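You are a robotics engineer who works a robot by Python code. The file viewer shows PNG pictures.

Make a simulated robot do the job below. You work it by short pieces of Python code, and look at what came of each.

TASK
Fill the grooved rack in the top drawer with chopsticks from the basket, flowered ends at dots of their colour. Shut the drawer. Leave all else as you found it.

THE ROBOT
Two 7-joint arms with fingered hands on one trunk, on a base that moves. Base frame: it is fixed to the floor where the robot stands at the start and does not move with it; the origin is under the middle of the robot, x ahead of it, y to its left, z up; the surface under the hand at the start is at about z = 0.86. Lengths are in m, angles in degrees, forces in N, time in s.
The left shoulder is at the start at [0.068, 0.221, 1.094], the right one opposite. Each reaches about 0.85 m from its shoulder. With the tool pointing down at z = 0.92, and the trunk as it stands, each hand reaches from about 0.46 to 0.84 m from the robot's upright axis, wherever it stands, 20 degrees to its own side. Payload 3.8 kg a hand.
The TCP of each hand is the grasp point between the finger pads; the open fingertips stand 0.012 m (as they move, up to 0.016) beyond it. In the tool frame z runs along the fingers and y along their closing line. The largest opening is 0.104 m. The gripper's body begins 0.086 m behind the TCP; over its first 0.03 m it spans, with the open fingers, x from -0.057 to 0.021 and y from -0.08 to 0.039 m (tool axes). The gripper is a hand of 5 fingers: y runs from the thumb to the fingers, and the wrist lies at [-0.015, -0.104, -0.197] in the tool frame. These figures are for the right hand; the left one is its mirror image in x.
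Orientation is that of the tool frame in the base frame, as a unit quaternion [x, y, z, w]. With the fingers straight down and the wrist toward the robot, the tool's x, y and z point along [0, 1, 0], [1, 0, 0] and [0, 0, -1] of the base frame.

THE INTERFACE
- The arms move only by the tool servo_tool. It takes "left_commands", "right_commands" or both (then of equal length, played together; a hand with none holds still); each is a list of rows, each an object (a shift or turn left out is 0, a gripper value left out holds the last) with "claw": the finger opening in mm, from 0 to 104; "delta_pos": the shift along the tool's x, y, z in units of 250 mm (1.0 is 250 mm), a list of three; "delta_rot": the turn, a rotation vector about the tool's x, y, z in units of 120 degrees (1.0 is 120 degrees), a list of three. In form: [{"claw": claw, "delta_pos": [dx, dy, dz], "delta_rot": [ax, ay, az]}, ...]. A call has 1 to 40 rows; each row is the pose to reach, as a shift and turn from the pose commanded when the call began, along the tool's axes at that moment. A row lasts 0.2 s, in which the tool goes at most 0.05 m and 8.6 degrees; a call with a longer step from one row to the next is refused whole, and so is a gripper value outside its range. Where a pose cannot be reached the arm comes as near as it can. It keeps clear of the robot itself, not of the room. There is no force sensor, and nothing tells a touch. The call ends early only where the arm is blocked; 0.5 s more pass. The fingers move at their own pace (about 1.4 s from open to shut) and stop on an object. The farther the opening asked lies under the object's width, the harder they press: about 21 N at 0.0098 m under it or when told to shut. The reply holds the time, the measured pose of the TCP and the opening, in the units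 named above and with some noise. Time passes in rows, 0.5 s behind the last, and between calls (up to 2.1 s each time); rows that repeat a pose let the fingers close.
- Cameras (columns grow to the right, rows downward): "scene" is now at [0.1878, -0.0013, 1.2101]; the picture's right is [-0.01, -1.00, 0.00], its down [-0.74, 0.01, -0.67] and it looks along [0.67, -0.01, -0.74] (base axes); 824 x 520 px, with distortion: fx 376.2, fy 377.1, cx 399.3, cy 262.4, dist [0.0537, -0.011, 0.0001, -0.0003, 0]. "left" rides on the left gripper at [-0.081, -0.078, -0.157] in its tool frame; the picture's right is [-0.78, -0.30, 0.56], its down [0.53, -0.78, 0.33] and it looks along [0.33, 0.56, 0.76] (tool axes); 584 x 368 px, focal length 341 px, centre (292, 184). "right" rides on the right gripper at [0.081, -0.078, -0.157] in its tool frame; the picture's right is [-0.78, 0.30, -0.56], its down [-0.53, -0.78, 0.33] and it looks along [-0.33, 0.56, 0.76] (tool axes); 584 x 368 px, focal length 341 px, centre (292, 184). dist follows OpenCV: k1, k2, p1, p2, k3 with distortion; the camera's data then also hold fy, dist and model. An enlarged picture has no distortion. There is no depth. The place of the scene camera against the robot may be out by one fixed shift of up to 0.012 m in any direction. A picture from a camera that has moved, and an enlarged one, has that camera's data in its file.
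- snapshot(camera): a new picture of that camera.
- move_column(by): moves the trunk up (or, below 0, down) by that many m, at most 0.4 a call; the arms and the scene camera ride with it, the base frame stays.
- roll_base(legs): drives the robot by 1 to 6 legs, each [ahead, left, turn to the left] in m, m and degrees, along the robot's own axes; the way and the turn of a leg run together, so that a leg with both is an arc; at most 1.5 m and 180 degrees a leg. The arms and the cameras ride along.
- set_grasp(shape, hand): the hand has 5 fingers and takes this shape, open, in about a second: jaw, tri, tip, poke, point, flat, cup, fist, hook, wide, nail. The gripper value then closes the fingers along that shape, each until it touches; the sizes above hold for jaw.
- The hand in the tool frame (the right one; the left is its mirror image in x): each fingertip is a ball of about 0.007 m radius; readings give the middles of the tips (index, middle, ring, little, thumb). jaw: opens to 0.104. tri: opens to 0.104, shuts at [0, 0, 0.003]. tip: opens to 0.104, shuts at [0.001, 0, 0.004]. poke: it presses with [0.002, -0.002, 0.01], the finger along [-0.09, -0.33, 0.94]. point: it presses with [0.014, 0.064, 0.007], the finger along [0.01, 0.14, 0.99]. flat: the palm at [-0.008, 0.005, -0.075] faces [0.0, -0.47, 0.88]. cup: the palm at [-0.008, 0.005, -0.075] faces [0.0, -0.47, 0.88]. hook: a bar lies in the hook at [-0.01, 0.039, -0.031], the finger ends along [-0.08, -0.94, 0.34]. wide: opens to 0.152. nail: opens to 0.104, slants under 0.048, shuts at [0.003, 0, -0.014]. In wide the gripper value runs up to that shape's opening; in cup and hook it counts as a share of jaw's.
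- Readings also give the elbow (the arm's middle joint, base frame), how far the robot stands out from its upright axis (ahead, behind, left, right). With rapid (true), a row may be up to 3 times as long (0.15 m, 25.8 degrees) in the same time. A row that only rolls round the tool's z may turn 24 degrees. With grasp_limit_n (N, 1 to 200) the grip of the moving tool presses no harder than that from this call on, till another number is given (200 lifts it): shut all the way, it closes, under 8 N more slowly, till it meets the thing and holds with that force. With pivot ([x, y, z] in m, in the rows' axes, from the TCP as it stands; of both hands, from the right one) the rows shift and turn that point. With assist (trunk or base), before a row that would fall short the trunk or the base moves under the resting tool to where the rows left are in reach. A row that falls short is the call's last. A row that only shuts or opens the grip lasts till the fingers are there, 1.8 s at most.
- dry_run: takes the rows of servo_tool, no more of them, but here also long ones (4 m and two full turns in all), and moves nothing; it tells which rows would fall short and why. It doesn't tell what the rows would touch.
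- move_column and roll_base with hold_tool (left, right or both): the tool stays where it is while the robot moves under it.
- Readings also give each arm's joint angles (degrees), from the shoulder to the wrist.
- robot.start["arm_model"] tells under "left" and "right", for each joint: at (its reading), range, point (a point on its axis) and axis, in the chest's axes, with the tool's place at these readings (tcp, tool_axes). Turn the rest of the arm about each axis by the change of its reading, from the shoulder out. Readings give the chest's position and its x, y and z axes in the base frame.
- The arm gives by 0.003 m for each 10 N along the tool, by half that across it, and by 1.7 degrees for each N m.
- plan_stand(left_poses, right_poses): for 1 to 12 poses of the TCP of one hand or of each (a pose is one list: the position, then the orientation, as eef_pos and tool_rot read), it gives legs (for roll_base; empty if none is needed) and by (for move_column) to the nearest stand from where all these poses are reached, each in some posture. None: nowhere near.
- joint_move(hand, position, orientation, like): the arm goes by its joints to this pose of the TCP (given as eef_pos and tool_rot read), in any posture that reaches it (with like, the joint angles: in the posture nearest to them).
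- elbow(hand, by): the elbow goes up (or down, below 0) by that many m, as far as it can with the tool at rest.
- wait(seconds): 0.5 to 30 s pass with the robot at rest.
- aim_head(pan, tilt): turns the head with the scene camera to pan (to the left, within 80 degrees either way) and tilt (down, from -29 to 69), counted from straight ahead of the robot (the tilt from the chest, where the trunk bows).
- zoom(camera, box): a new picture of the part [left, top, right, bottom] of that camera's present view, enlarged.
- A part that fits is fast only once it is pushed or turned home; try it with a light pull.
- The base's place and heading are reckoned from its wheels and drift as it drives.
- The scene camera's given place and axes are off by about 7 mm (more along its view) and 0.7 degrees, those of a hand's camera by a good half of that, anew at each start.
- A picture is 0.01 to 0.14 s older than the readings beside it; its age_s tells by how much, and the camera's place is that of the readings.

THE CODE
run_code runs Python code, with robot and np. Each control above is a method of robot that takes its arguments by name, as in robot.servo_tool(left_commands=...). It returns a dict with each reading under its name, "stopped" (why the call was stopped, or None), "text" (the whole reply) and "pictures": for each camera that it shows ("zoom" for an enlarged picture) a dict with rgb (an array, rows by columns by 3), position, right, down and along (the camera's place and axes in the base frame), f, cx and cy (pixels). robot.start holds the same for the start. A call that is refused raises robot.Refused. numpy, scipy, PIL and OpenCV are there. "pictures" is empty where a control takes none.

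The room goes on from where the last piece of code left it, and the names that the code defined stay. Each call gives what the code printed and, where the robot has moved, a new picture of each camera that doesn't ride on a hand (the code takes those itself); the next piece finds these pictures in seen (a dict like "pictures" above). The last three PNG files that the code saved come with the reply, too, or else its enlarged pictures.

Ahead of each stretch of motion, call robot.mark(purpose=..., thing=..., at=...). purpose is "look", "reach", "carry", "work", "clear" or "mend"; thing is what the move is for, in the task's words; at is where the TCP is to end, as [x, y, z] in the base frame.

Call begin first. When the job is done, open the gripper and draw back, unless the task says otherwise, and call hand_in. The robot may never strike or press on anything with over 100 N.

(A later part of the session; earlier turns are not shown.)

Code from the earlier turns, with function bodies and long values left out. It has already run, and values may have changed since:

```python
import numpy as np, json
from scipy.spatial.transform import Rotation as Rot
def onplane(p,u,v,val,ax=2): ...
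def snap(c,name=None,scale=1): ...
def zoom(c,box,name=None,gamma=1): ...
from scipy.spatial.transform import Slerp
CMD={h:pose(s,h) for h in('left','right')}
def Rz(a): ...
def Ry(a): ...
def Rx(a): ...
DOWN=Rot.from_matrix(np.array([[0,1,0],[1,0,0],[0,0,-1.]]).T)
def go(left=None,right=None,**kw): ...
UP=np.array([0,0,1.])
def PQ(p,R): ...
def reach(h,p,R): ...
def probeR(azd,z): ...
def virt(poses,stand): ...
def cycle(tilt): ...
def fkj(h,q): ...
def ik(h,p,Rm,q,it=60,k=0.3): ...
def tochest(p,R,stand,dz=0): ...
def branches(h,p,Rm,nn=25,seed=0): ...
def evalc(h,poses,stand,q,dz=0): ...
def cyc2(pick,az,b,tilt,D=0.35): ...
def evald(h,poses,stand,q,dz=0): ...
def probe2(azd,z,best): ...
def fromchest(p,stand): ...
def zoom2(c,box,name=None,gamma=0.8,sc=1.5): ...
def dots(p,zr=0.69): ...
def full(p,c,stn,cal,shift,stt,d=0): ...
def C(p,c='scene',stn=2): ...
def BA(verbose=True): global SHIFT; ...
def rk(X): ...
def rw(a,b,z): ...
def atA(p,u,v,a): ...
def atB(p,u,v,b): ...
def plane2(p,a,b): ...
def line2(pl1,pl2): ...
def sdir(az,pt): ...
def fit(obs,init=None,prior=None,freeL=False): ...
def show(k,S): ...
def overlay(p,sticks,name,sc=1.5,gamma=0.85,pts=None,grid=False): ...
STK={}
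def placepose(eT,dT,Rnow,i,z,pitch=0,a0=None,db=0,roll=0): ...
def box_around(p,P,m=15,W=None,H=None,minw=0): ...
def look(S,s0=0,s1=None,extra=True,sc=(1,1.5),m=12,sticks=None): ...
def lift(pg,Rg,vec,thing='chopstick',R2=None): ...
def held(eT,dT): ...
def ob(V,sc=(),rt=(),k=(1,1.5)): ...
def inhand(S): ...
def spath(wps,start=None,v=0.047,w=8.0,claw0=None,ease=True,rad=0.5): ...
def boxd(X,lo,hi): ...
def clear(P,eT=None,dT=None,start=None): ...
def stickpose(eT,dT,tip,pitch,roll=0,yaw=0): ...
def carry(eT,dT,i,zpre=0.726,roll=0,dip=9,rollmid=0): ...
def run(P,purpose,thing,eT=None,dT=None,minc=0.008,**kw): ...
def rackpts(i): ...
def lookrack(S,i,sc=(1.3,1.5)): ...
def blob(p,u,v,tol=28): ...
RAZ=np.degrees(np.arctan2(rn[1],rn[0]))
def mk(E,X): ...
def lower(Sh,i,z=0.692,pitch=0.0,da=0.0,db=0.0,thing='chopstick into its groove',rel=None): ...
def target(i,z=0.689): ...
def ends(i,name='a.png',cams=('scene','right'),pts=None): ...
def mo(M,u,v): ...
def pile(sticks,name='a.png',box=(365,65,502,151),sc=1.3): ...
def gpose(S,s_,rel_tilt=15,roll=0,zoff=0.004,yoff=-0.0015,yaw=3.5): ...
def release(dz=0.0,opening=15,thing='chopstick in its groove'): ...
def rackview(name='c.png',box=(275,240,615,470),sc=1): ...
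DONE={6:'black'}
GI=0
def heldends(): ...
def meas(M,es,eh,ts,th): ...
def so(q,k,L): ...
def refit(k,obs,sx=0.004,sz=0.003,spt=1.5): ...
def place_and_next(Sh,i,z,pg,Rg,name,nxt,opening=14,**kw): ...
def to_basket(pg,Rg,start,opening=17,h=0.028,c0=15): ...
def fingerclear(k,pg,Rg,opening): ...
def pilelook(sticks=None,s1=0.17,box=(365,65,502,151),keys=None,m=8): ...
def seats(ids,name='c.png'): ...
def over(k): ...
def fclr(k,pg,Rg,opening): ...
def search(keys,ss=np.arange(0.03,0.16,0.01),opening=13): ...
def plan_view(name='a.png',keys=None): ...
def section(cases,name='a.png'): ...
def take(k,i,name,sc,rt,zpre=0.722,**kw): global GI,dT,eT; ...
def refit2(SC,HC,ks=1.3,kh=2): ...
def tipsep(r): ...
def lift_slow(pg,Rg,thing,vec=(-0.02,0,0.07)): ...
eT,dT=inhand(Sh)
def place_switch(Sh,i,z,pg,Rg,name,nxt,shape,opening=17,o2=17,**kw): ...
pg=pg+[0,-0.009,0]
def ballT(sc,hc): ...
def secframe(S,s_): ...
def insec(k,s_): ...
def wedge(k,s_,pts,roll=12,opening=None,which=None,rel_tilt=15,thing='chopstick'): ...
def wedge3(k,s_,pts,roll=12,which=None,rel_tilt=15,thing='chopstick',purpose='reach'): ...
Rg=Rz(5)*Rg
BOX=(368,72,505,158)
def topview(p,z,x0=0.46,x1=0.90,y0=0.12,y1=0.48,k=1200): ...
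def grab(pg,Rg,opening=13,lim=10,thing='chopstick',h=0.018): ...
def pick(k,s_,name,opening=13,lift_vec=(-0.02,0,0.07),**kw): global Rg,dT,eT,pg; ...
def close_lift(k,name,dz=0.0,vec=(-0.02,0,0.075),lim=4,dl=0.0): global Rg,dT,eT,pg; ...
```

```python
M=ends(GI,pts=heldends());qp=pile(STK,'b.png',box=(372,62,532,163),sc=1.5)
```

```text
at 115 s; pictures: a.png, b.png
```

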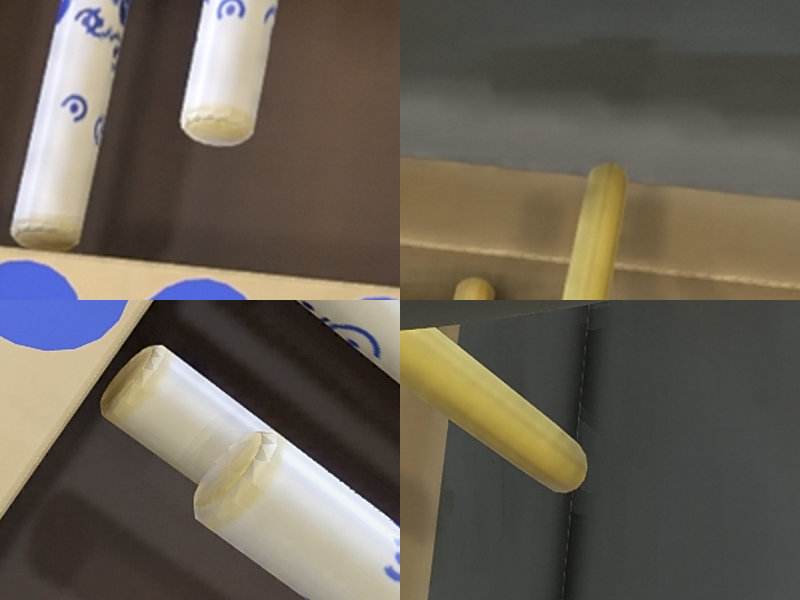

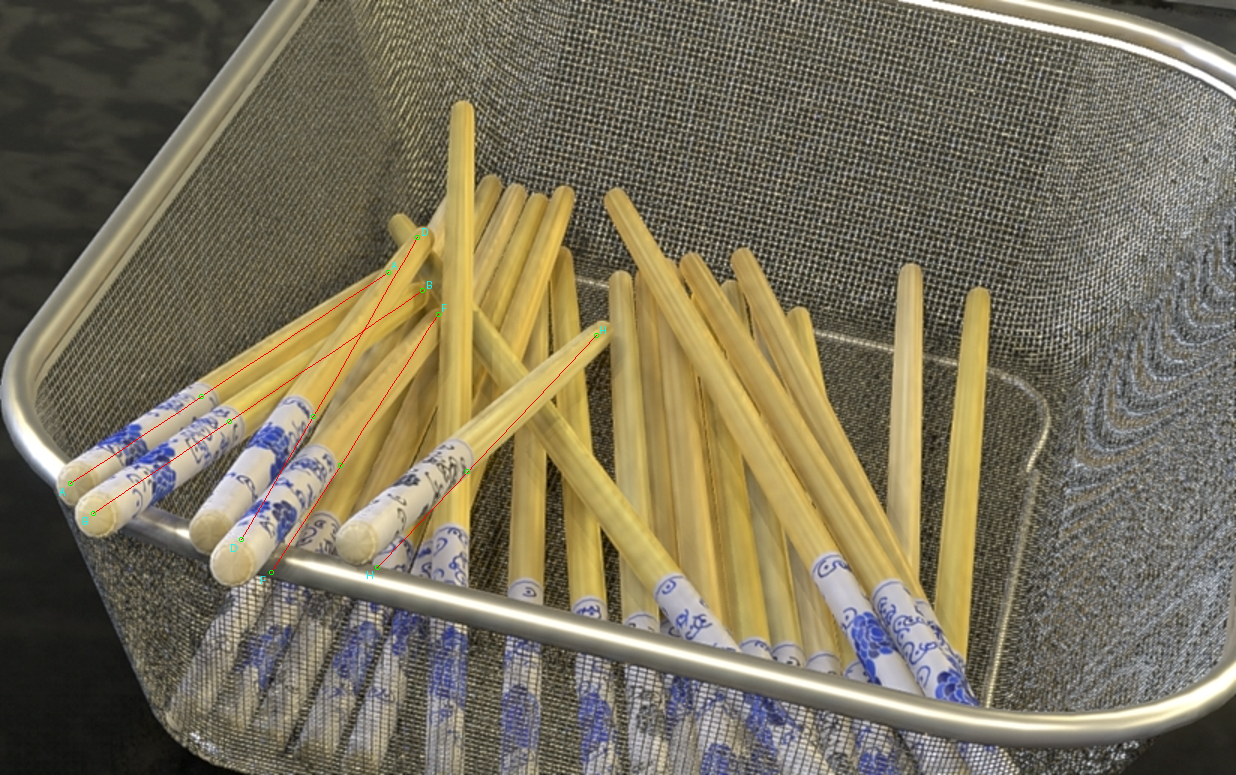

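```python
Sh=meas(M,(217,130),(235,478),(608,168),(575,476));eT,dT=inhand(Sh)
refit('H',so(qp,1.5,[('e',357,543),('s',456,453),('t',606,328)]),sx=0.008)
S=STK['H'];pg,Rg=gpose(S,0.11)
RIMTOP=0.962
r=place_and_next(Sh,GI,0.700,pg,Rg,'blue-flowered chopstick','black-flowered chopstick',opening=13)
DONE[GI]='blue'
```

```text
end [ 0.0125 -0.0413  0.7245] 0.0002 tip [ 0.2695 -0.0418  0.7192] 0.001 L 0.257 fit [ 0.0119 -0.0414  0.7248] [ 0.2708 -0.0417  0.7189] cost 2.1 groove b -0.0398
in tool: dir [-0.9465  0.0593  0.3171] yaw 3.6 tilt 18.5 grip at 0.0872 nearest [ 0.0015 -0.0037  0.0051]
H end [0.5035 0.3494 0.9526] az -10.6 pitch -15.9 L 0.2590 cost 0.6 tip [0.7484 0.3035 0.8816]
turn [ 0.1 -1.3  0.1] shift [-0.0012  0.0017 -0.0219]
right at [0.3091 0.4135 0.7037] err [-0.0006 -0.0006 -0.0016] rot err [-0.04 -0.13  0.13] gap 0.0146 q [92.6, 55.9, -119.1, 122.9, 21.8, -36.7, 37.2] elbow [0.3123, 0.0264, 1.0566]
t 117.0 stopped None
14 rows {'hand-front': 0.032, 'hand-rim': 0.024} every row is in reach
right at [0.6093 0.3322 0.9541] err [ 0.0013  0.0008 -0.0003] rot err [ 0.04 -0.07  0.11] gap 0.017 q [117.6, 49.7, -108.6, 57.4, 127.3, -63.7, -44.8] elbow [0.323, 0.0575, 1.1454]
t 120.3 stopped None
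at 120 s; pictures: scene
```

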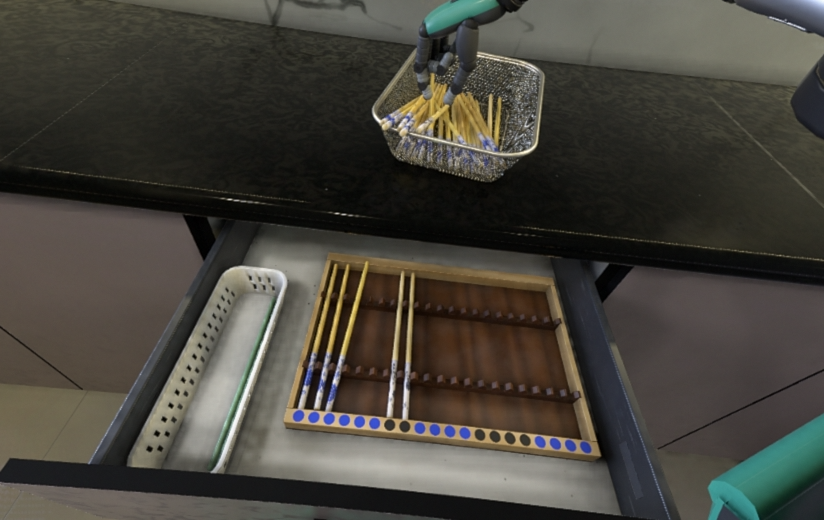

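```python
q,h=pilelook({},box=BOX,keys=['B','H'],m=15,s1=0.22);seats([2])
```

```text
at 120 s; pictures: a.png, b.png, c.png
```

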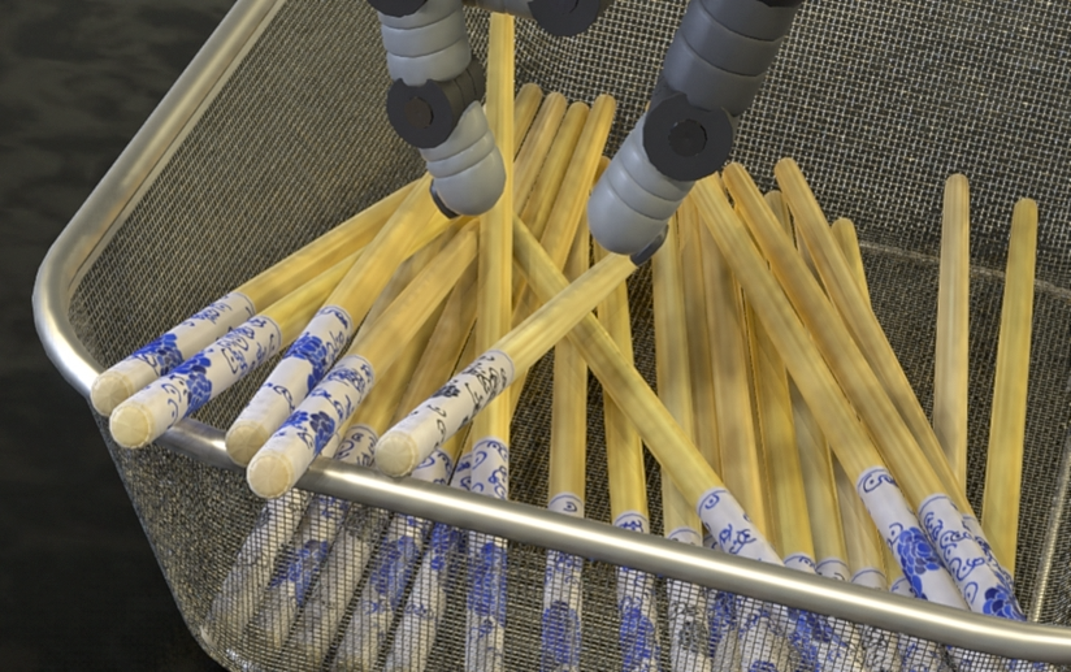

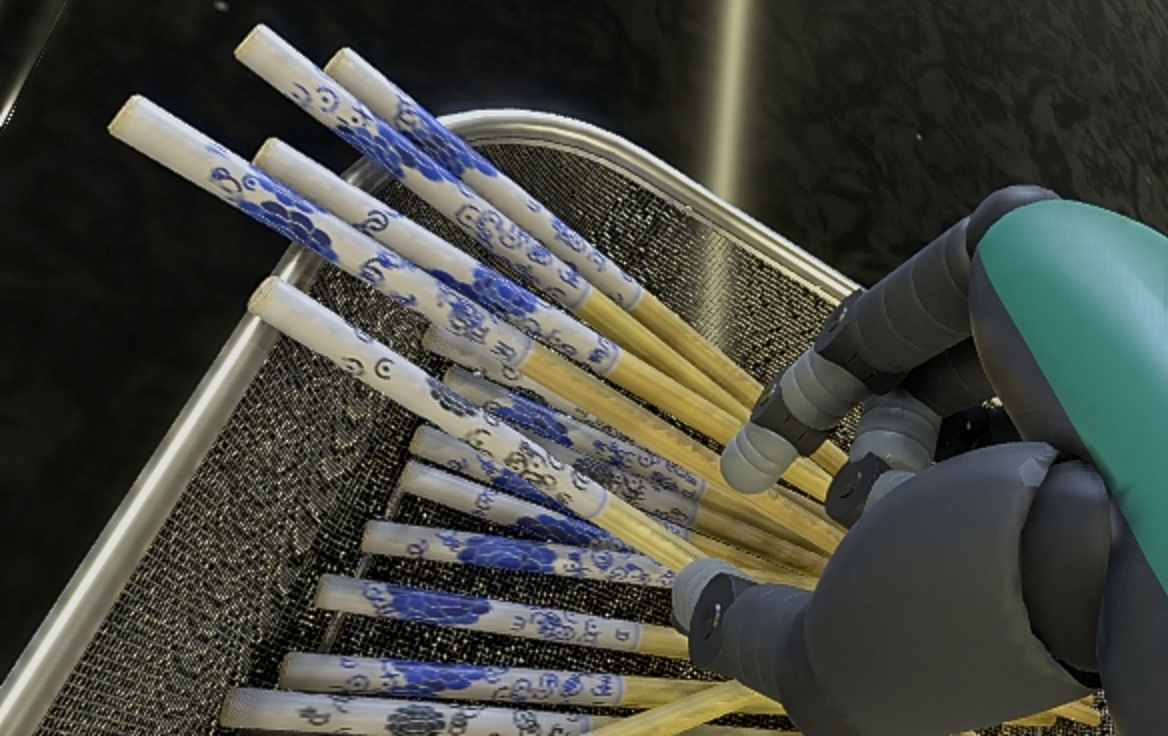

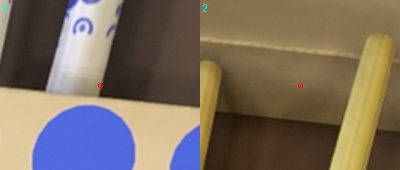

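```python
refit2(dict(A=[('e',108,394),('s',240,301),('o',400,197)],B=[('e',131,425),('s',267,327),('o',345,272)],D=[('e',245,441),('s',336,316),('o',410,215)],F=[('e',269,474),('s',357,366),('o',450,255)],H=[('e',396,455),('s',501,367),('o',610,274)]),
dict(A=[('e',339,62),('s',636,298),('o',750,395)],B=[('e',249,39),('s',585,297),('o',735,412)],D=[('e',266,154),('s',612,362),('o',720,425)],F=[('e',124,116),('s',523,357),('o',700,463)],H=[('e',264,297),('s',598,503),('o',690,560)]))
print(insec('H',0.11))
def pick(k,s_,name,opening=13,lift_vec=(-0.02,0,0.075),lim=4,lo=0.0168,**kw):
    global eT,dT,pg,Rg
    S=STK[k];pg,Rg=gpose(S,s_,**kw)
    r=grab(pg,Rg,opening,lim=lim,thing=name)
    eT=Rg.inv().apply(S['e']-pg);dT=Rg.inv().apply(S['d']);print('tip separation',round(tipsep(r),4))
    if not lo<tipsep(r)<0.0225:
        print('ODD, not lifted');return look(S,max(0,s_-0.05),s_+0.03,m=20)
    r=lift_slow(pg,Rg,name,lift_vec);print('tip separation',round(tipsep(r),4))
    return look(held(eT,dT))
V=pick('H',0.11,'black-flowered chopstick',opening=13.5,zoff=0.004,yoff=-0.002)
```

```text
A end [0.5065 0.3986 0.9534] az -10.1 pitch -14.7 L 0.2590 cost 3.2 tip [0.7532 0.3548 0.8879]
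B end [0.4922 0.3925 0.9565] az -9.8 pitch -14.9 L 0.2590 cost 0.5 tip [0.7388 0.3498 0.8901]
D end [0.5016 0.374  0.9514] az -5.3 pitch -12.7 L 0.2590 cost 1.7 tip [0.7532 0.3509 0.8943]
F end [0.4815 0.3678 0.9574] az -5.9 pitch -15.2 L 0.2590 cost 4.1 tip [0.7302 0.3423 0.8895]
H end [0.5102 0.349  0.9485] az -10.0 pitch -16.6 L 0.2590 cost 1.5 tip [0.7546 0.3057 0.8745]
{'D': (np.float64(33.3), np.float64(7.3)), 'F': (np.float64(23.6), np.float64(3.0))}
right at [0.6135 0.333  0.9203] err [-0.0011  0.0004 -0.0007] rot err [-0.26 -0.28 -0.03] gap 0.0007 q [112.9, 48.8, -107.2, 55.0, 127.8, -62.0, -47.8] elbow [0.3267, 0.0647, 1.1272]
t 122.6 stopped None
tips [0.0006, 0.0086, 0.0045] [0.0002, -0.0107, 0.0034]
tip separation 0.0193
right at [0.5952 0.3318 0.9949] err [ 0.0006 -0.0008 -0.0011] rot err [-0.26 -0.28 -0.14] gap 0.0004 q [121.0, 50.9, -106.4, 59.8, 125.0, -67.9, -41.2] elbow [0.3189, 0.0491, 1.1567]
t 124.3 stopped None
tip separation 0.0199
at 124 s; pictures: scene, a.png, b.png
```

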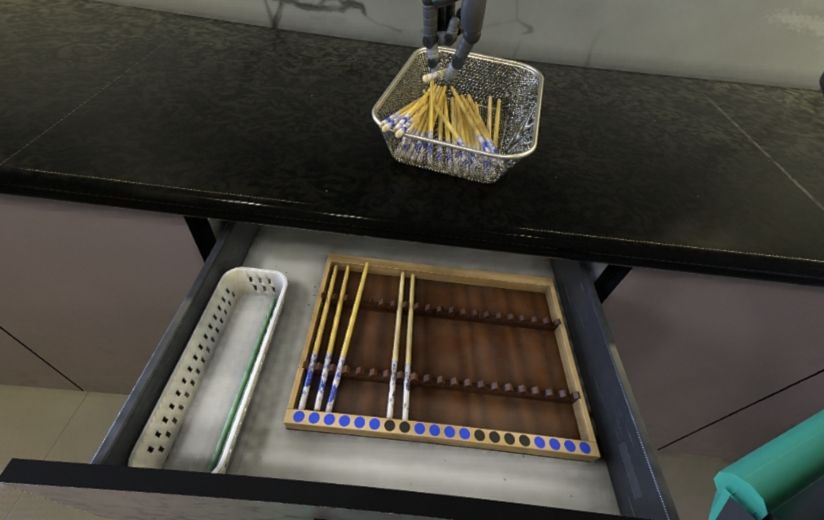

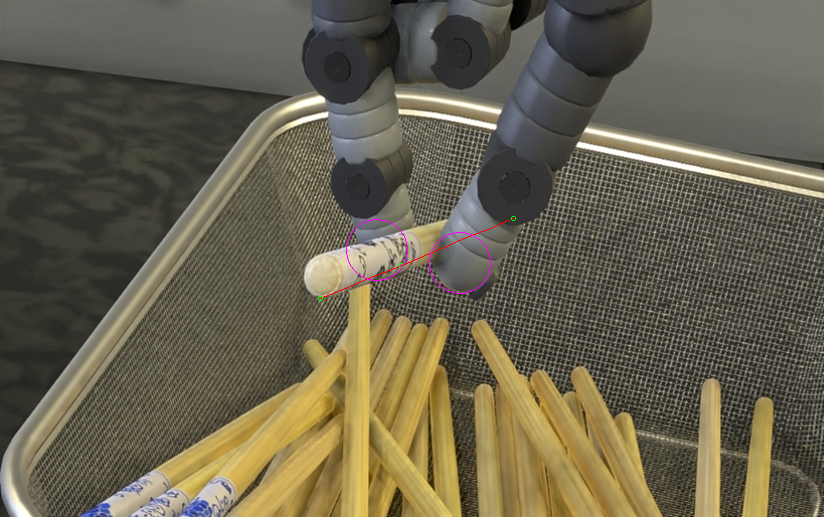

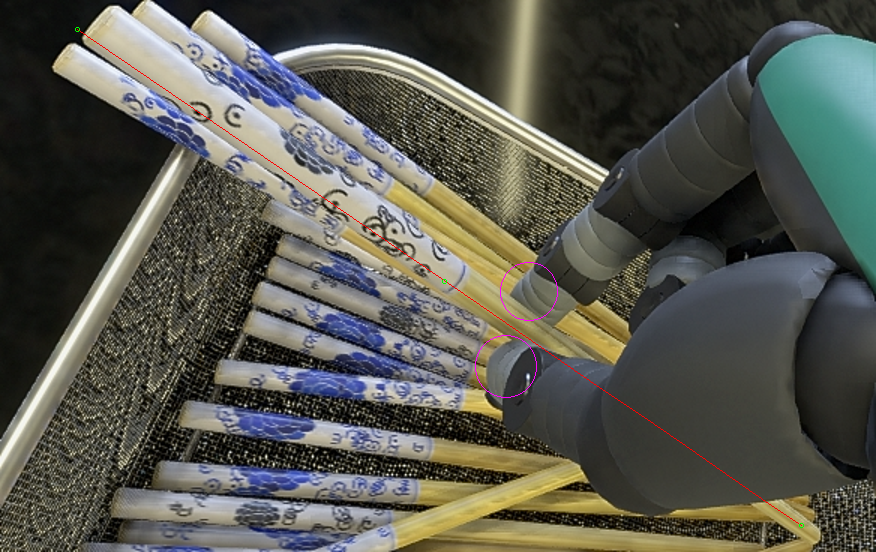

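```python
r=take('H',12,'black-flowered chopstick',[('e',323,276),('s',415,244)],[('e',102,24),('s',455,279),('t',812,536)],roll=10)
```

```text
H end [0.4931 0.3491 1.0252] az -11.1 pitch -16.3 L 0.2590 cost 1.2 tip [0.737  0.3011 0.9527]
in tool: dir [-0.9666  0.043   0.2528] yaw 2.5 tilt 14.6 grip at 0.1069 nearest [ 0.0001 -0.0034  0.0008]
16 rows {'hand-rim': 0.032, 'stick-counter': 0.019, 'stick-rim': 0.017} every row is in reach
right at [0.3428 0.2159 0.7224] err [ 0.0005 -0.0002 -0.001 ] rot err [ 0.02 -0.06  0.01] gap 0.0005 q [104.2, 104.3, -131.3, 125.4, 111.2, -17.5, -75.4] elbow [0.1458, -0.1472, 1.0754]
t 128.1 stopped None
at 128 s; pictures: scene
```

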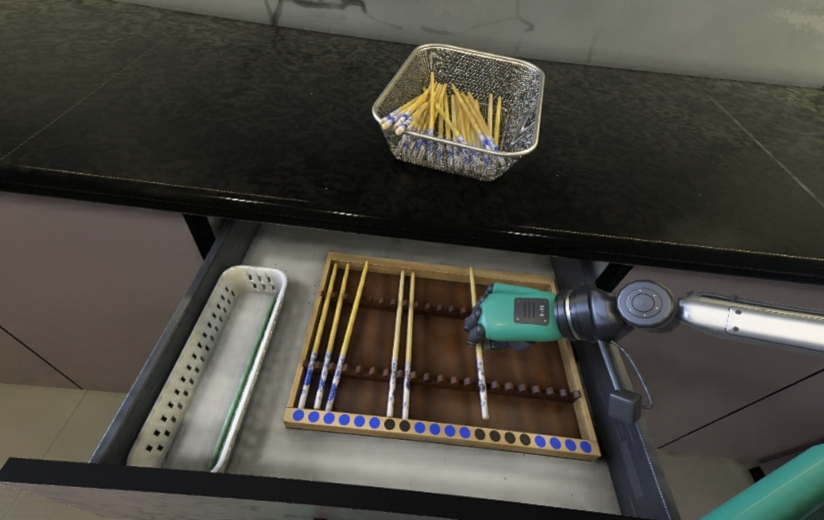

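```python
M=ends(GI,pts=heldends());qr=rackview('b.png',box=(275,250,455,364),sc=1.2);qr2=rackview('c.png',box=(275,340,425,435),sc=1)
```

```text
at 128 s; pictures: a.png, b.png, c.png
```

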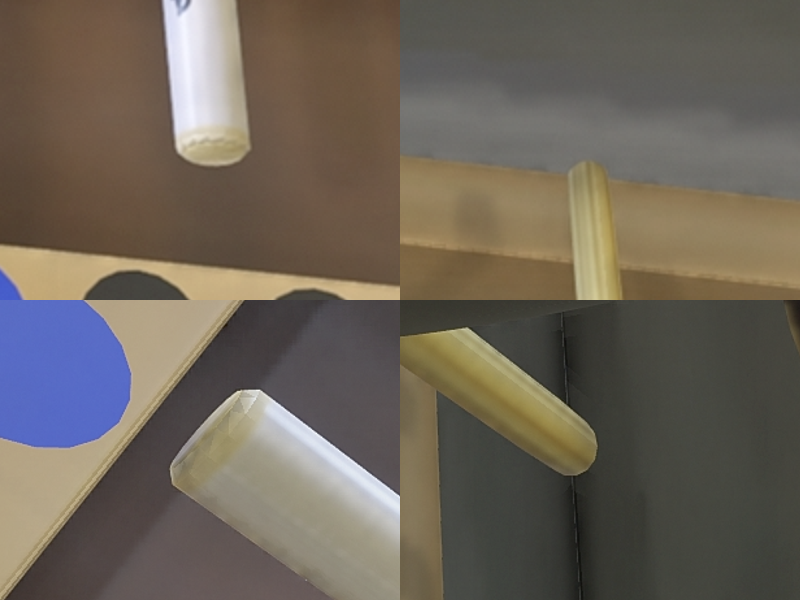

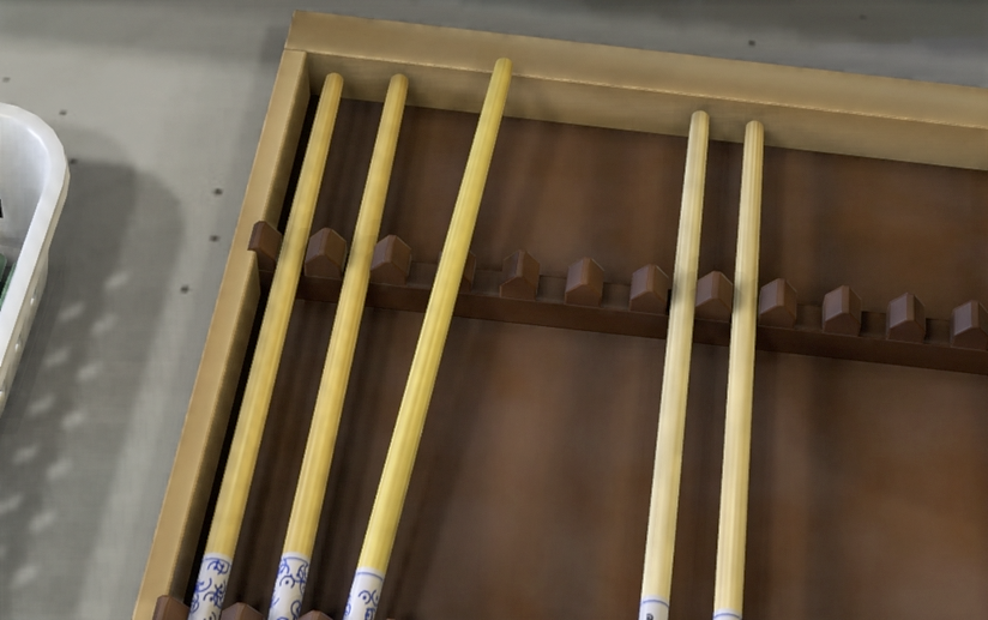

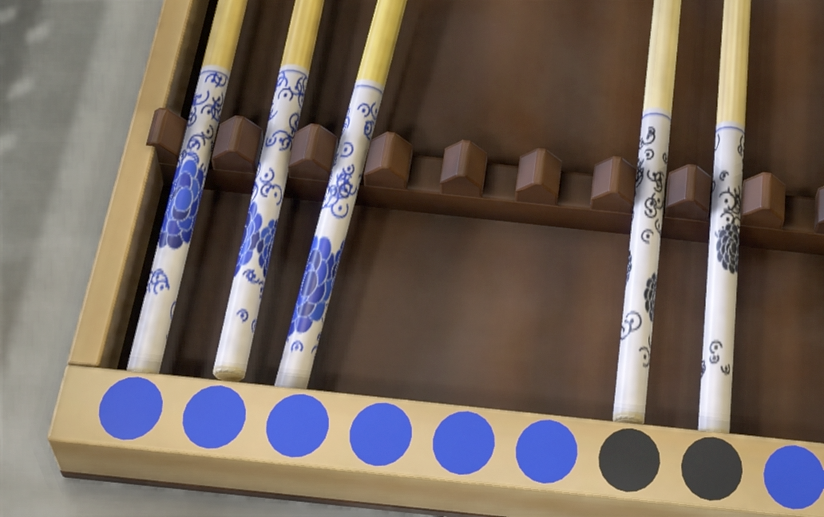

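```python
Sh=meas(M,(213,150),(215,435),(588,165),(585,458));eT,dT=inhand(Sh)
P=lower(Sh,GI,0.6915,pitch=-0.4,thing='black-flowered chopstick into its groove');p,R,_=P[-1]
r=go(right=P+[(p,R,13)]);DONE[GI]='black'
tipX=rk(onplane(qr,504/1.2,62/1.2,0.704));midX=rk(onplane(qr,420/1.2,380/1.2,0.696));print(tipX,midX)
Rn=Rz(RAZ-3.5)*Ry(-18)*Rx(-3)*Rz(90)*DOWN;IX=np.array([0,0.0118,0.004])
at_=lambda a,b_,z:rw(a,b_,z)-Rn.apply(IX)
P=[(p+UP*0.008,R,13)]+spath([(p+UP*0.035,R,13,0.035),(at_(0.155,-0.085,0.725),Rn,13),(at_(0.158,-0.063,0.7035),Rn,13,0.02)],start=(p+UP*0.008,R),claw0=13)+[(at_(0.158,b_,0.7025),Rn,13) for b_ in(-0.058,-0.054,-0.051,-0.0495)]+[(at_(0.157,-0.052,0.712),Rn,13),(at_(0.15,-0.055,0.735),Rn,13)]
r=run(P,'mend','askew blue-flowered chopstick in groove 3')
```

```text
end [ 0.0103 -0.2394  0.7245] 0.0003 tip [ 0.2705 -0.2384  0.719 ] 0.0011 L 0.2603 fit [ 0.0102 -0.2394  0.7242] [ 0.2692 -0.2385  0.7203] cost 4.5 groove b -0.239
in tool: dir [-0.9625  0.0436  0.2676] yaw 2.6 tilt 15.5 grip at 0.1074 nearest [-0.0001 -0.0033  0.0002]
turn [ 0.  -0.5 -0.2] shift [ 0.0005 -0.     -0.0308]
right at [0.3429 0.216  0.6919] err [ 0.     -0.0002 -0.0005] rot err [0.01 0.04 0.16] gap 0.0146 q [105.2, 98.5, -138.8, 120.8, 126.5, -10.8, -91.7] elbow [0.1719, -0.1362, 1.0744]
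t 130.4 stopped None
[ 0.2681 -0.055   0.704 ] [ 0.1504 -0.0459  0.696 ]
14 rows {'hand-counter': 0.023} every row is in reach
right at [0.3608 0.3849 0.7399] err [-0.0008 -0.0021  0.0005] rot err [ 0.12 -0.06  0.37] gap 0.0145 q [86.0, 65.4, -102.3, 122.0, 44.5, -39.1, 10.6] elbow [0.2916, -0.0215, 1.0488]
t 133.8 stopped None
at 134 s; pictures: scene
```

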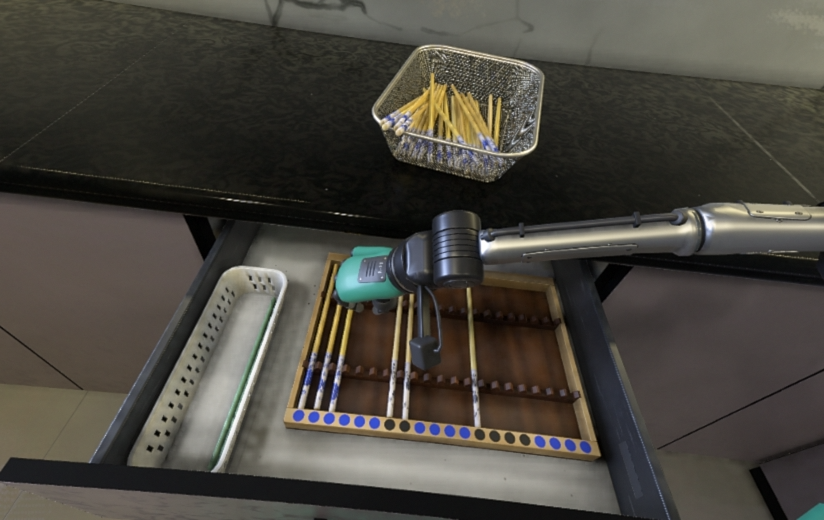

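```python
seats([2,12]);qp=pile(STK,'b.png',box=(372,62,532,163),sc=1.5)
```

```text
at 134 s; pictures: c.png, b.png
```

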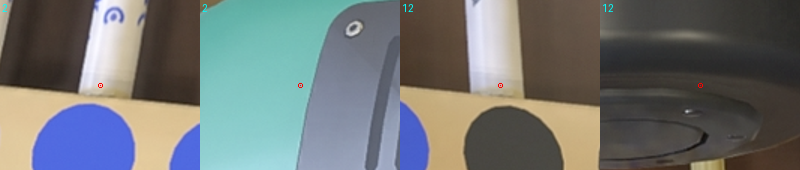

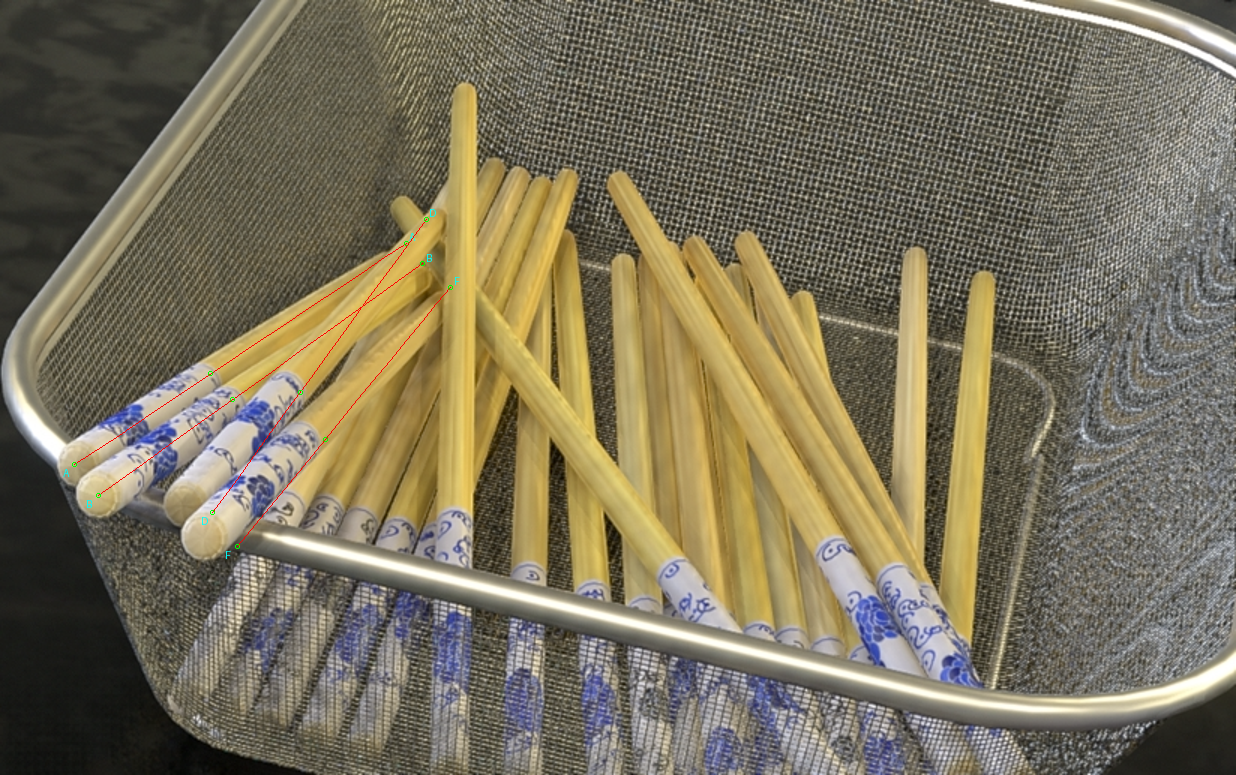

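```python
SLV=0.085
def fit1(k,obs,zend=0.868,sz=0.003,init=None):
    S0_=init or dict(e=np.array([0.56,0.3,0.87]),az=0,pt=5)
    STK[k]=fit(obs,S0_,lambda e,d:[(e[2]-zend)/sz]);show(k,STK[k])
for k,L,ze in[('G',[('s',455,522),('t',464,90),('o',450,700)],0.868),('U',[('s',528,572),('o',535,420),('e',515,775)],0.866),('W',[('s',594,590),('t',564,238)],0.866),('P',[('s',677,574),('t',400,204)],0.88),('Q',[('s',834,549),('t',618,179)],0.882),('R',[('s',893,576),('t',693,243)],0.88),('Y',[('t',915,254),('o',907,520)],0.866),('Z',[('t',983,278),('o',955,620)],0.866)]:
    if k in'YZ':
        STK[k]=fit(so(qp,1.5,L),dict(e=np.array([0.55,0.23,0.87]),az=0,pt=5),lambda e,d:[(e[2]-0.866)/0.002,(e[0]-0.545)/0.005]);show(k,STK[k])
    else: fit1(k,so(qp,1.5,L),ze)
```

```text
G end [0.5585 0.3255 0.868 ] az 4.9 pitch 7.4 L 0.2590 cost 0.0 tip [0.8144 0.3475 0.9013]
U end [0.5687 0.312  0.866 ] az 1.8 pitch -1.7 L 0.2590 cost 0.1 tip [0.8275 0.3199 0.8585]
W end [0.5614 0.2915 0.866 ] az 5.4 pitch 0.0 L 0.2590 cost 0.0 tip [0.8192 0.3158 0.8661]
P end [0.5558 0.2465 0.88  ] az 25.8 pitch 0.4 L 0.2590 cost 0.0 tip [0.789  0.3591 0.8816]
Q end [0.5678 0.2226 0.882 ] az 18.6 pitch 0.8 L 0.2590 cost 0.0 tip [0.8131 0.3054 0.8857]
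R end [0.5713 0.2115 0.88  ] az 15.9 pitch -2.3 L 0.2590 cost 0.0 tip [0.8201 0.2826 0.8695]
Y end [0.545  0.2337 0.866 ] az -1.3 pitch 3.7 L 0.2590 cost 0.0 tip [0.8034 0.2278 0.8827]
Z end [0.545  0.2265 0.866 ] az -3.8 pitch 3.0 L 0.2590 cost 0.0 tip [0.8031 0.2094 0.8794]
at 134 s; pictures: none, as the robot has not moved
```

```python
S=STK['G'];pg,Rg=gpose(S,0.11,rel_tilt=12)
def to_over(p1,Rg,start,opening=17,c0=13,rise=0.03):
    p,R=start;q_=rk(p);g_=rk(p1)
    Rm=Rz(RAZ-4)*Rz(90)*DOWN;Rm2=Slerp([0,1],Rot.concatenate([Rm,Rg]))(0.55)
    bb=lambda u:q_[1]+(g_[1]-q_[1])*u
    w=([(p+UP*rise,R,c0,0.035)] if rise else [])+[(rw(0.115,bb(0.15),0.86),Rm,opening),(rw(0.15,bb(0.35),0.93),Rm,opening),(rw(0.27,bb(0.75),1.003),Rm2,opening)]
    if p1[2]<0.97: w+=[(rw(min(g_[0]-0.035,0.39),bb(1),0.998),Rg,opening),(p1,Rg,opening,0.035)]
    else: w+=[(p1,Rg,opening)]
    return spath(w,start=start,claw0=c0)
r=run(to_over(np.array([0.615,0.315,0.985]),Rg,CMD['right'],rise=0),'reach','blue-flowered chopstick in the basket')
```

```text
11 rows {'hand-counter': 0.026, 'hand-rim': 0.02} every row is in reach
right at [0.6159 0.3142 0.9853] err [ 0.0009 -0.0008  0.0003] rot err [-0.38  0.25  0.2 ] gap 0.0164 q [108.1, 59.9, -86.3, 71.7, 108.7, -62.9, -58.2] elbow [0.3085, 0.008, 1.1201]
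t 136.5 stopped None
at 136 s; pictures: scene
```

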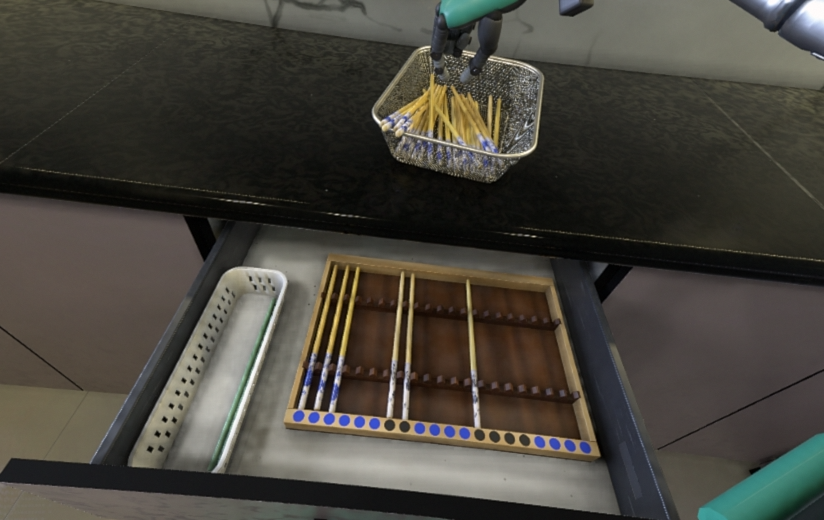

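```python
BOXI=(395,72,532,158)
def inlook(sticks=None,pts=None,m=6,box=None,kh=2):
    q=C(zoom('scene',box or BOXI));overlay(q,sticks or {},'a.png',1.3)
    p=C(snap('right'),'right')
    P=np.array(pts if pts is not None else [[0.555,0.39,0.865],[0.54,0.215,0.865],[0.68,0.36,0.88],[0.68,0.22,0.88]])
    h=C(zoom('right',box_around(p,P,m)),'right');overlay(h,sticks or {},'b.png',kh)
    return q,h
q,h=inlook();seats([2,12])
```

```text
at 136 s; pictures: a.png, b.png, c.png
```

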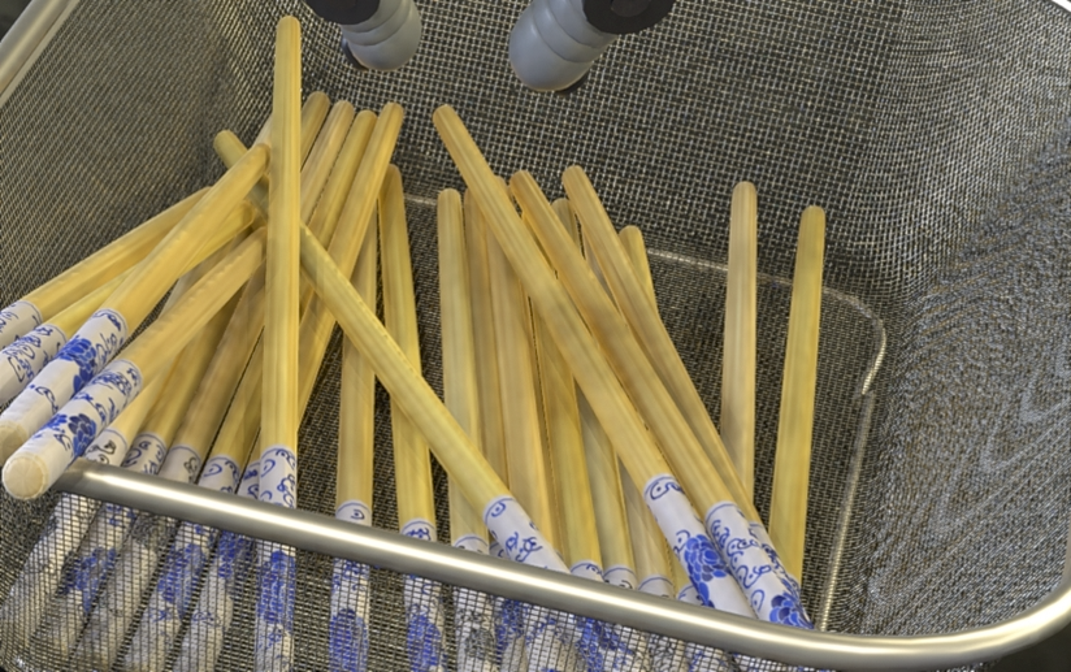

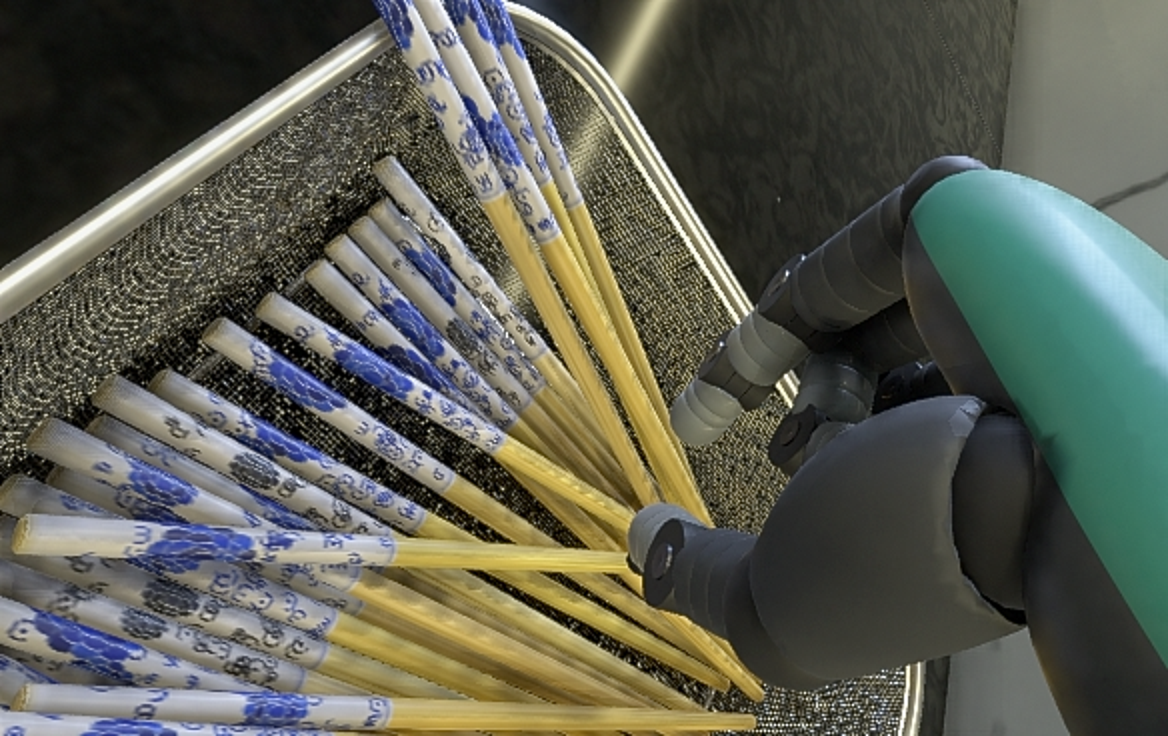

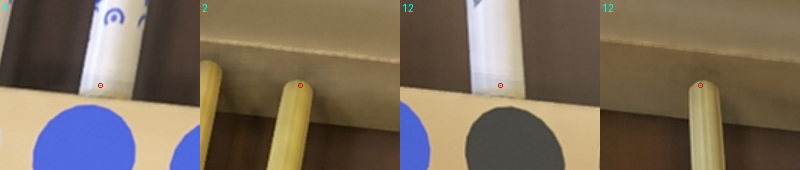

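```python
for k in('L1','L2','L3','L4','X'): STK[k]=dict(STK['G'])
refit2(dict(G=[('s',278,457),('t',288,22),('o',275,600)],U=[('s',353,511),('o',358,380),('o',348,640)],W=[('s',418,529),('t',390,170)],X=[('s',470,544),('t',449,195)],P=[('s',499,508),('t',224,138)],Q=[('s',662,488),('t',444,112)],L4=[('s',222,466),('t',367,116)],L3=[('s',184,457),('t',344,106)],L2=[('s',150,445),('t',318,98)],L1=[('s',110,441),('o',30,600)]),
dict(G=[('e',267,306),('s',500,447),('o',620,517)],U=[('e',213,332),('s',448,484),('o',600,590)],W=[('e',160,381),('s',421,523),('o',600,620)],X=[('e',104,391),('o',300,497),('o',600,648)],P=[('e',22,535),('s',394,551),('o',620,562)],Q=[('e',24,697),('s',390,713),('t',754,722)],L4=[('e',337,246),('s',512,424)],L3=[('e',358,227),('s',526,405)],L2=[('e',378,208),('s',538,388)],L1=[('e',384,166),('s',541,355)]))
STK['L5']=fit(so(q,1.3,[('s',255,470),('t',393,108)])+so(h,2,[('e',314,271),('o',380,333)]),STK['L4']);show('L5',STK['L5'])
for s_ in(0.08,0.1,0.12,0.14): print(s_,{k:tuple(map(float,v)) for k,v in insec('G',s_).items()})
```

```text
G end [0.5498 0.3259 0.8755] az 4.7 pitch 6.5 L 0.2590 cost 0.6 tip [0.8063 0.3471 0.9048]
U end [0.5427 0.3115 0.8793] az 2.3 pitch -1.5 L 0.2590 cost 1.5 tip [0.8014 0.3217 0.8726]
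W end [0.5406 0.2937 0.8788] az 4.9 pitch -0.7 L 0.2590 cost 0.5 tip [0.7987 0.3156 0.8758]
X end [0.531  0.2842 0.8852] az 4.0 pitch -1.9 L 0.2589 cost 8.3 tip [0.7892 0.3023 0.8766]
P end [0.536  0.2514 0.8938] az 24.3 pitch -1.0 L 0.2590 cost 0.2 tip [0.772  0.3581 0.8893]
Q end [0.5574 0.2265 0.889 ] az 17.7 pitch 0.4 L 0.2590 cost 2.9 tip [0.8042 0.3052 0.8907]
L4 end [0.5548 0.3546 0.8748] az -6.8 pitch 1.8 L 0.2590 cost 0.7 tip [0.8119 0.3238 0.8828]
L3 end [0.5563 0.3642 0.8747] az -7.6 pitch 2.1 L 0.2590 cost 1.2 tip [0.8128 0.33   0.884 ]
L2 end [0.5569 0.3724 0.8764] az -7.9 pitch 1.8 L 0.2590 cost 0.8 tip [0.8133 0.3367 0.8847]
L1 end [0.5475 0.3778 0.8878] az -6.0 pitch -2.9 L 0.2590 cost 0.3 tip [0.8048 0.3508 0.8747]
L5 end [0.5558 0.3461 0.8702] az -6.3 pitch 3.4 L 0.2590 cost 1.6 tip [0.8128 0.3178 0.8855]
0.08 {'B': (38.1, 37.4), 'D': (31.0, 39.8), 'F': (21.2, 34.4), 'U': (-17.6, -7.5), 'W': (-31.1, -6.8), 'P': (-38.0, 7.5), 'L1': (37.2, -0.7), 'L2': (30.2, -5.9), 'L3': (22.2, -7.3), 'L4': (13.3, -7.4), 'L5': (5.5, -10.0)}
0.1 {'B': (32.7, 29.4), 'D': (27.3, 32.8), 'F': (17.3, 26.3), 'U': (-18.5, -10.4), 'W': (-31.1, -9.3), 'P': (-30.8, 4.9), 'L1': (33.4, -4.0), 'L2': (25.7, -7.5), 'L3': (17.8, -8.8), 'L4': (9.2, -9.1), 'L5': (1.6, -11.1)}
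0.12 {'A': (35.4, 22.9), 'B': (27.3, 21.4), 'D': (23.7, 25.7), 'F': (13.4, 18.3), 'U': (-19.3, -13.2), 'W': (-31.0, -11.8), 'P': (-23.6, 2.2), 'L1': (29.5, -7.4), 'L2': (21.2, -9.1), 'L3': (13.5, -10.3), 'L4': (5.1, -10.7), 'L5': (-2.3, -12.1)}
0.14 {'A': (29.9, 15.0), 'B': (21.9, 13.4), 'D': (20.1, 18.6), 'F': (9.6, 10.2), 'U': (-20.2, -16.0), 'W': (-31.0, -14.4), 'P': (-16.5, -0.4), 'L1': (25.7, -10.7), 'L2': (16.7, -10.7), 'L3': (9.1, -11.9), 'L4': (1.0, -12.4), 'L5': (-6.2, -13.2)}
at 136 s; pictures: none, as the robot has not moved
```

```python
S=STK['Q'];pg,Rg=gpose(S,0.115,rel_tilt=18,roll=-8)
P=spath([(pg+[-0.012,0.004,0.06],Rg,17),(pg+UP*0.032,Rg,17,0.025)])
r=run(P,'reach','blue-flowered chopstick in the basket',minc=0.0)
```

```text
4 rows {} every row is in reach
right at [0.6632 0.2623 0.9238] err [-0.002  -0.0008 -0.0015] rot err [-0.21 -0.07 -0.17] gap 0.0164 q [102.2, 49.6, -83.9, 44.7, 111.9, -74.0, -88.3] elbow [0.3271, 0.0606, 1.1011]
t 137.8 stopped None
at 138 s; pictures: scene
```

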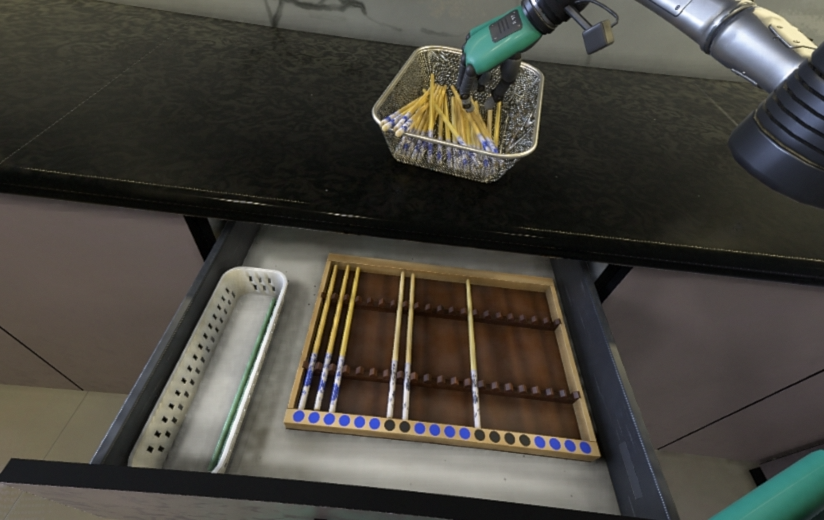

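```python
BOXR=(420,82,557,168)
q,h=inlook({k:STK[k] for k in'QP'},pts=[[0.535,0.29,0.875],[0.545,0.20,0.87],[0.80,0.30,0.88],[0.80,0.22,0.88]],box=BOXR)
```

```text
at 138 s; pictures: a.png, b.png
```

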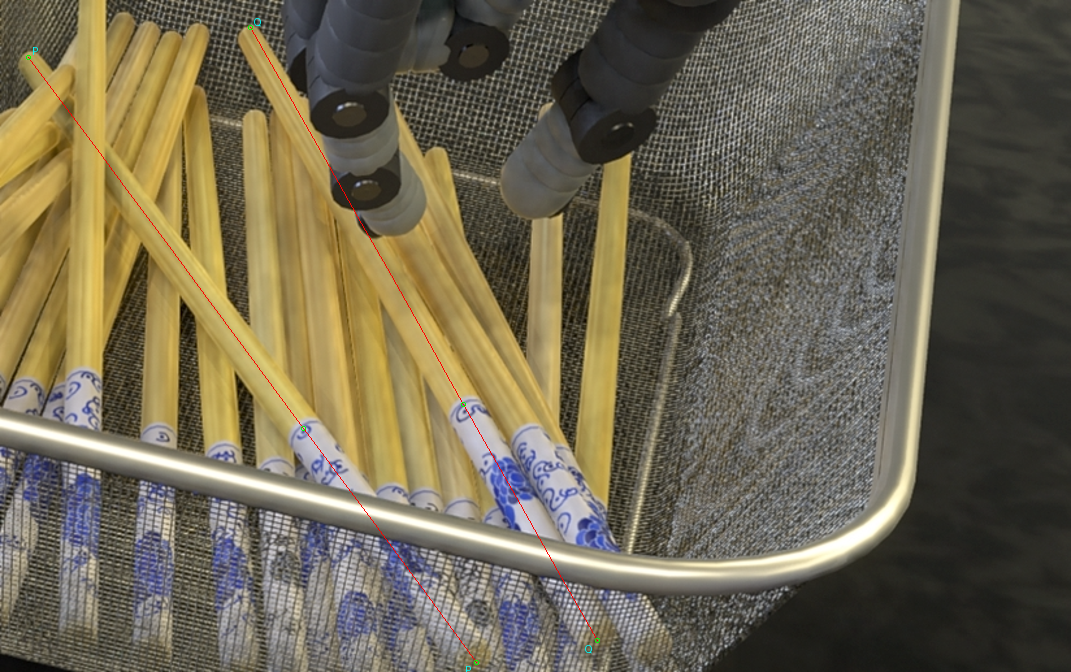

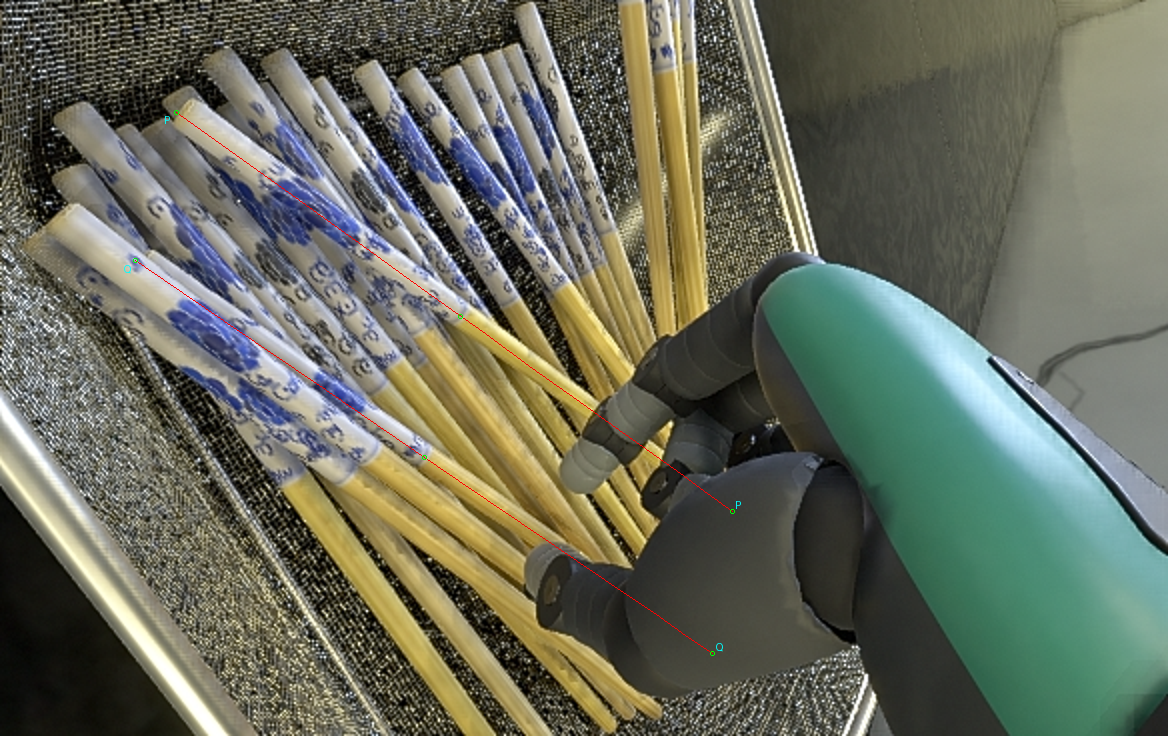

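```python
h0=h
hz=C(zoom('right',box_around(C(snap('right'),'right'),np.array([[0.535,0.275,0.875],[0.535,0.205,0.885],[0.70,0.27,0.88],[0.70,0.215,0.875]]),4)),'right');overlay(hz,{},'a.png',2.3)
```

```text
at 138 s; pictures: a.png
```

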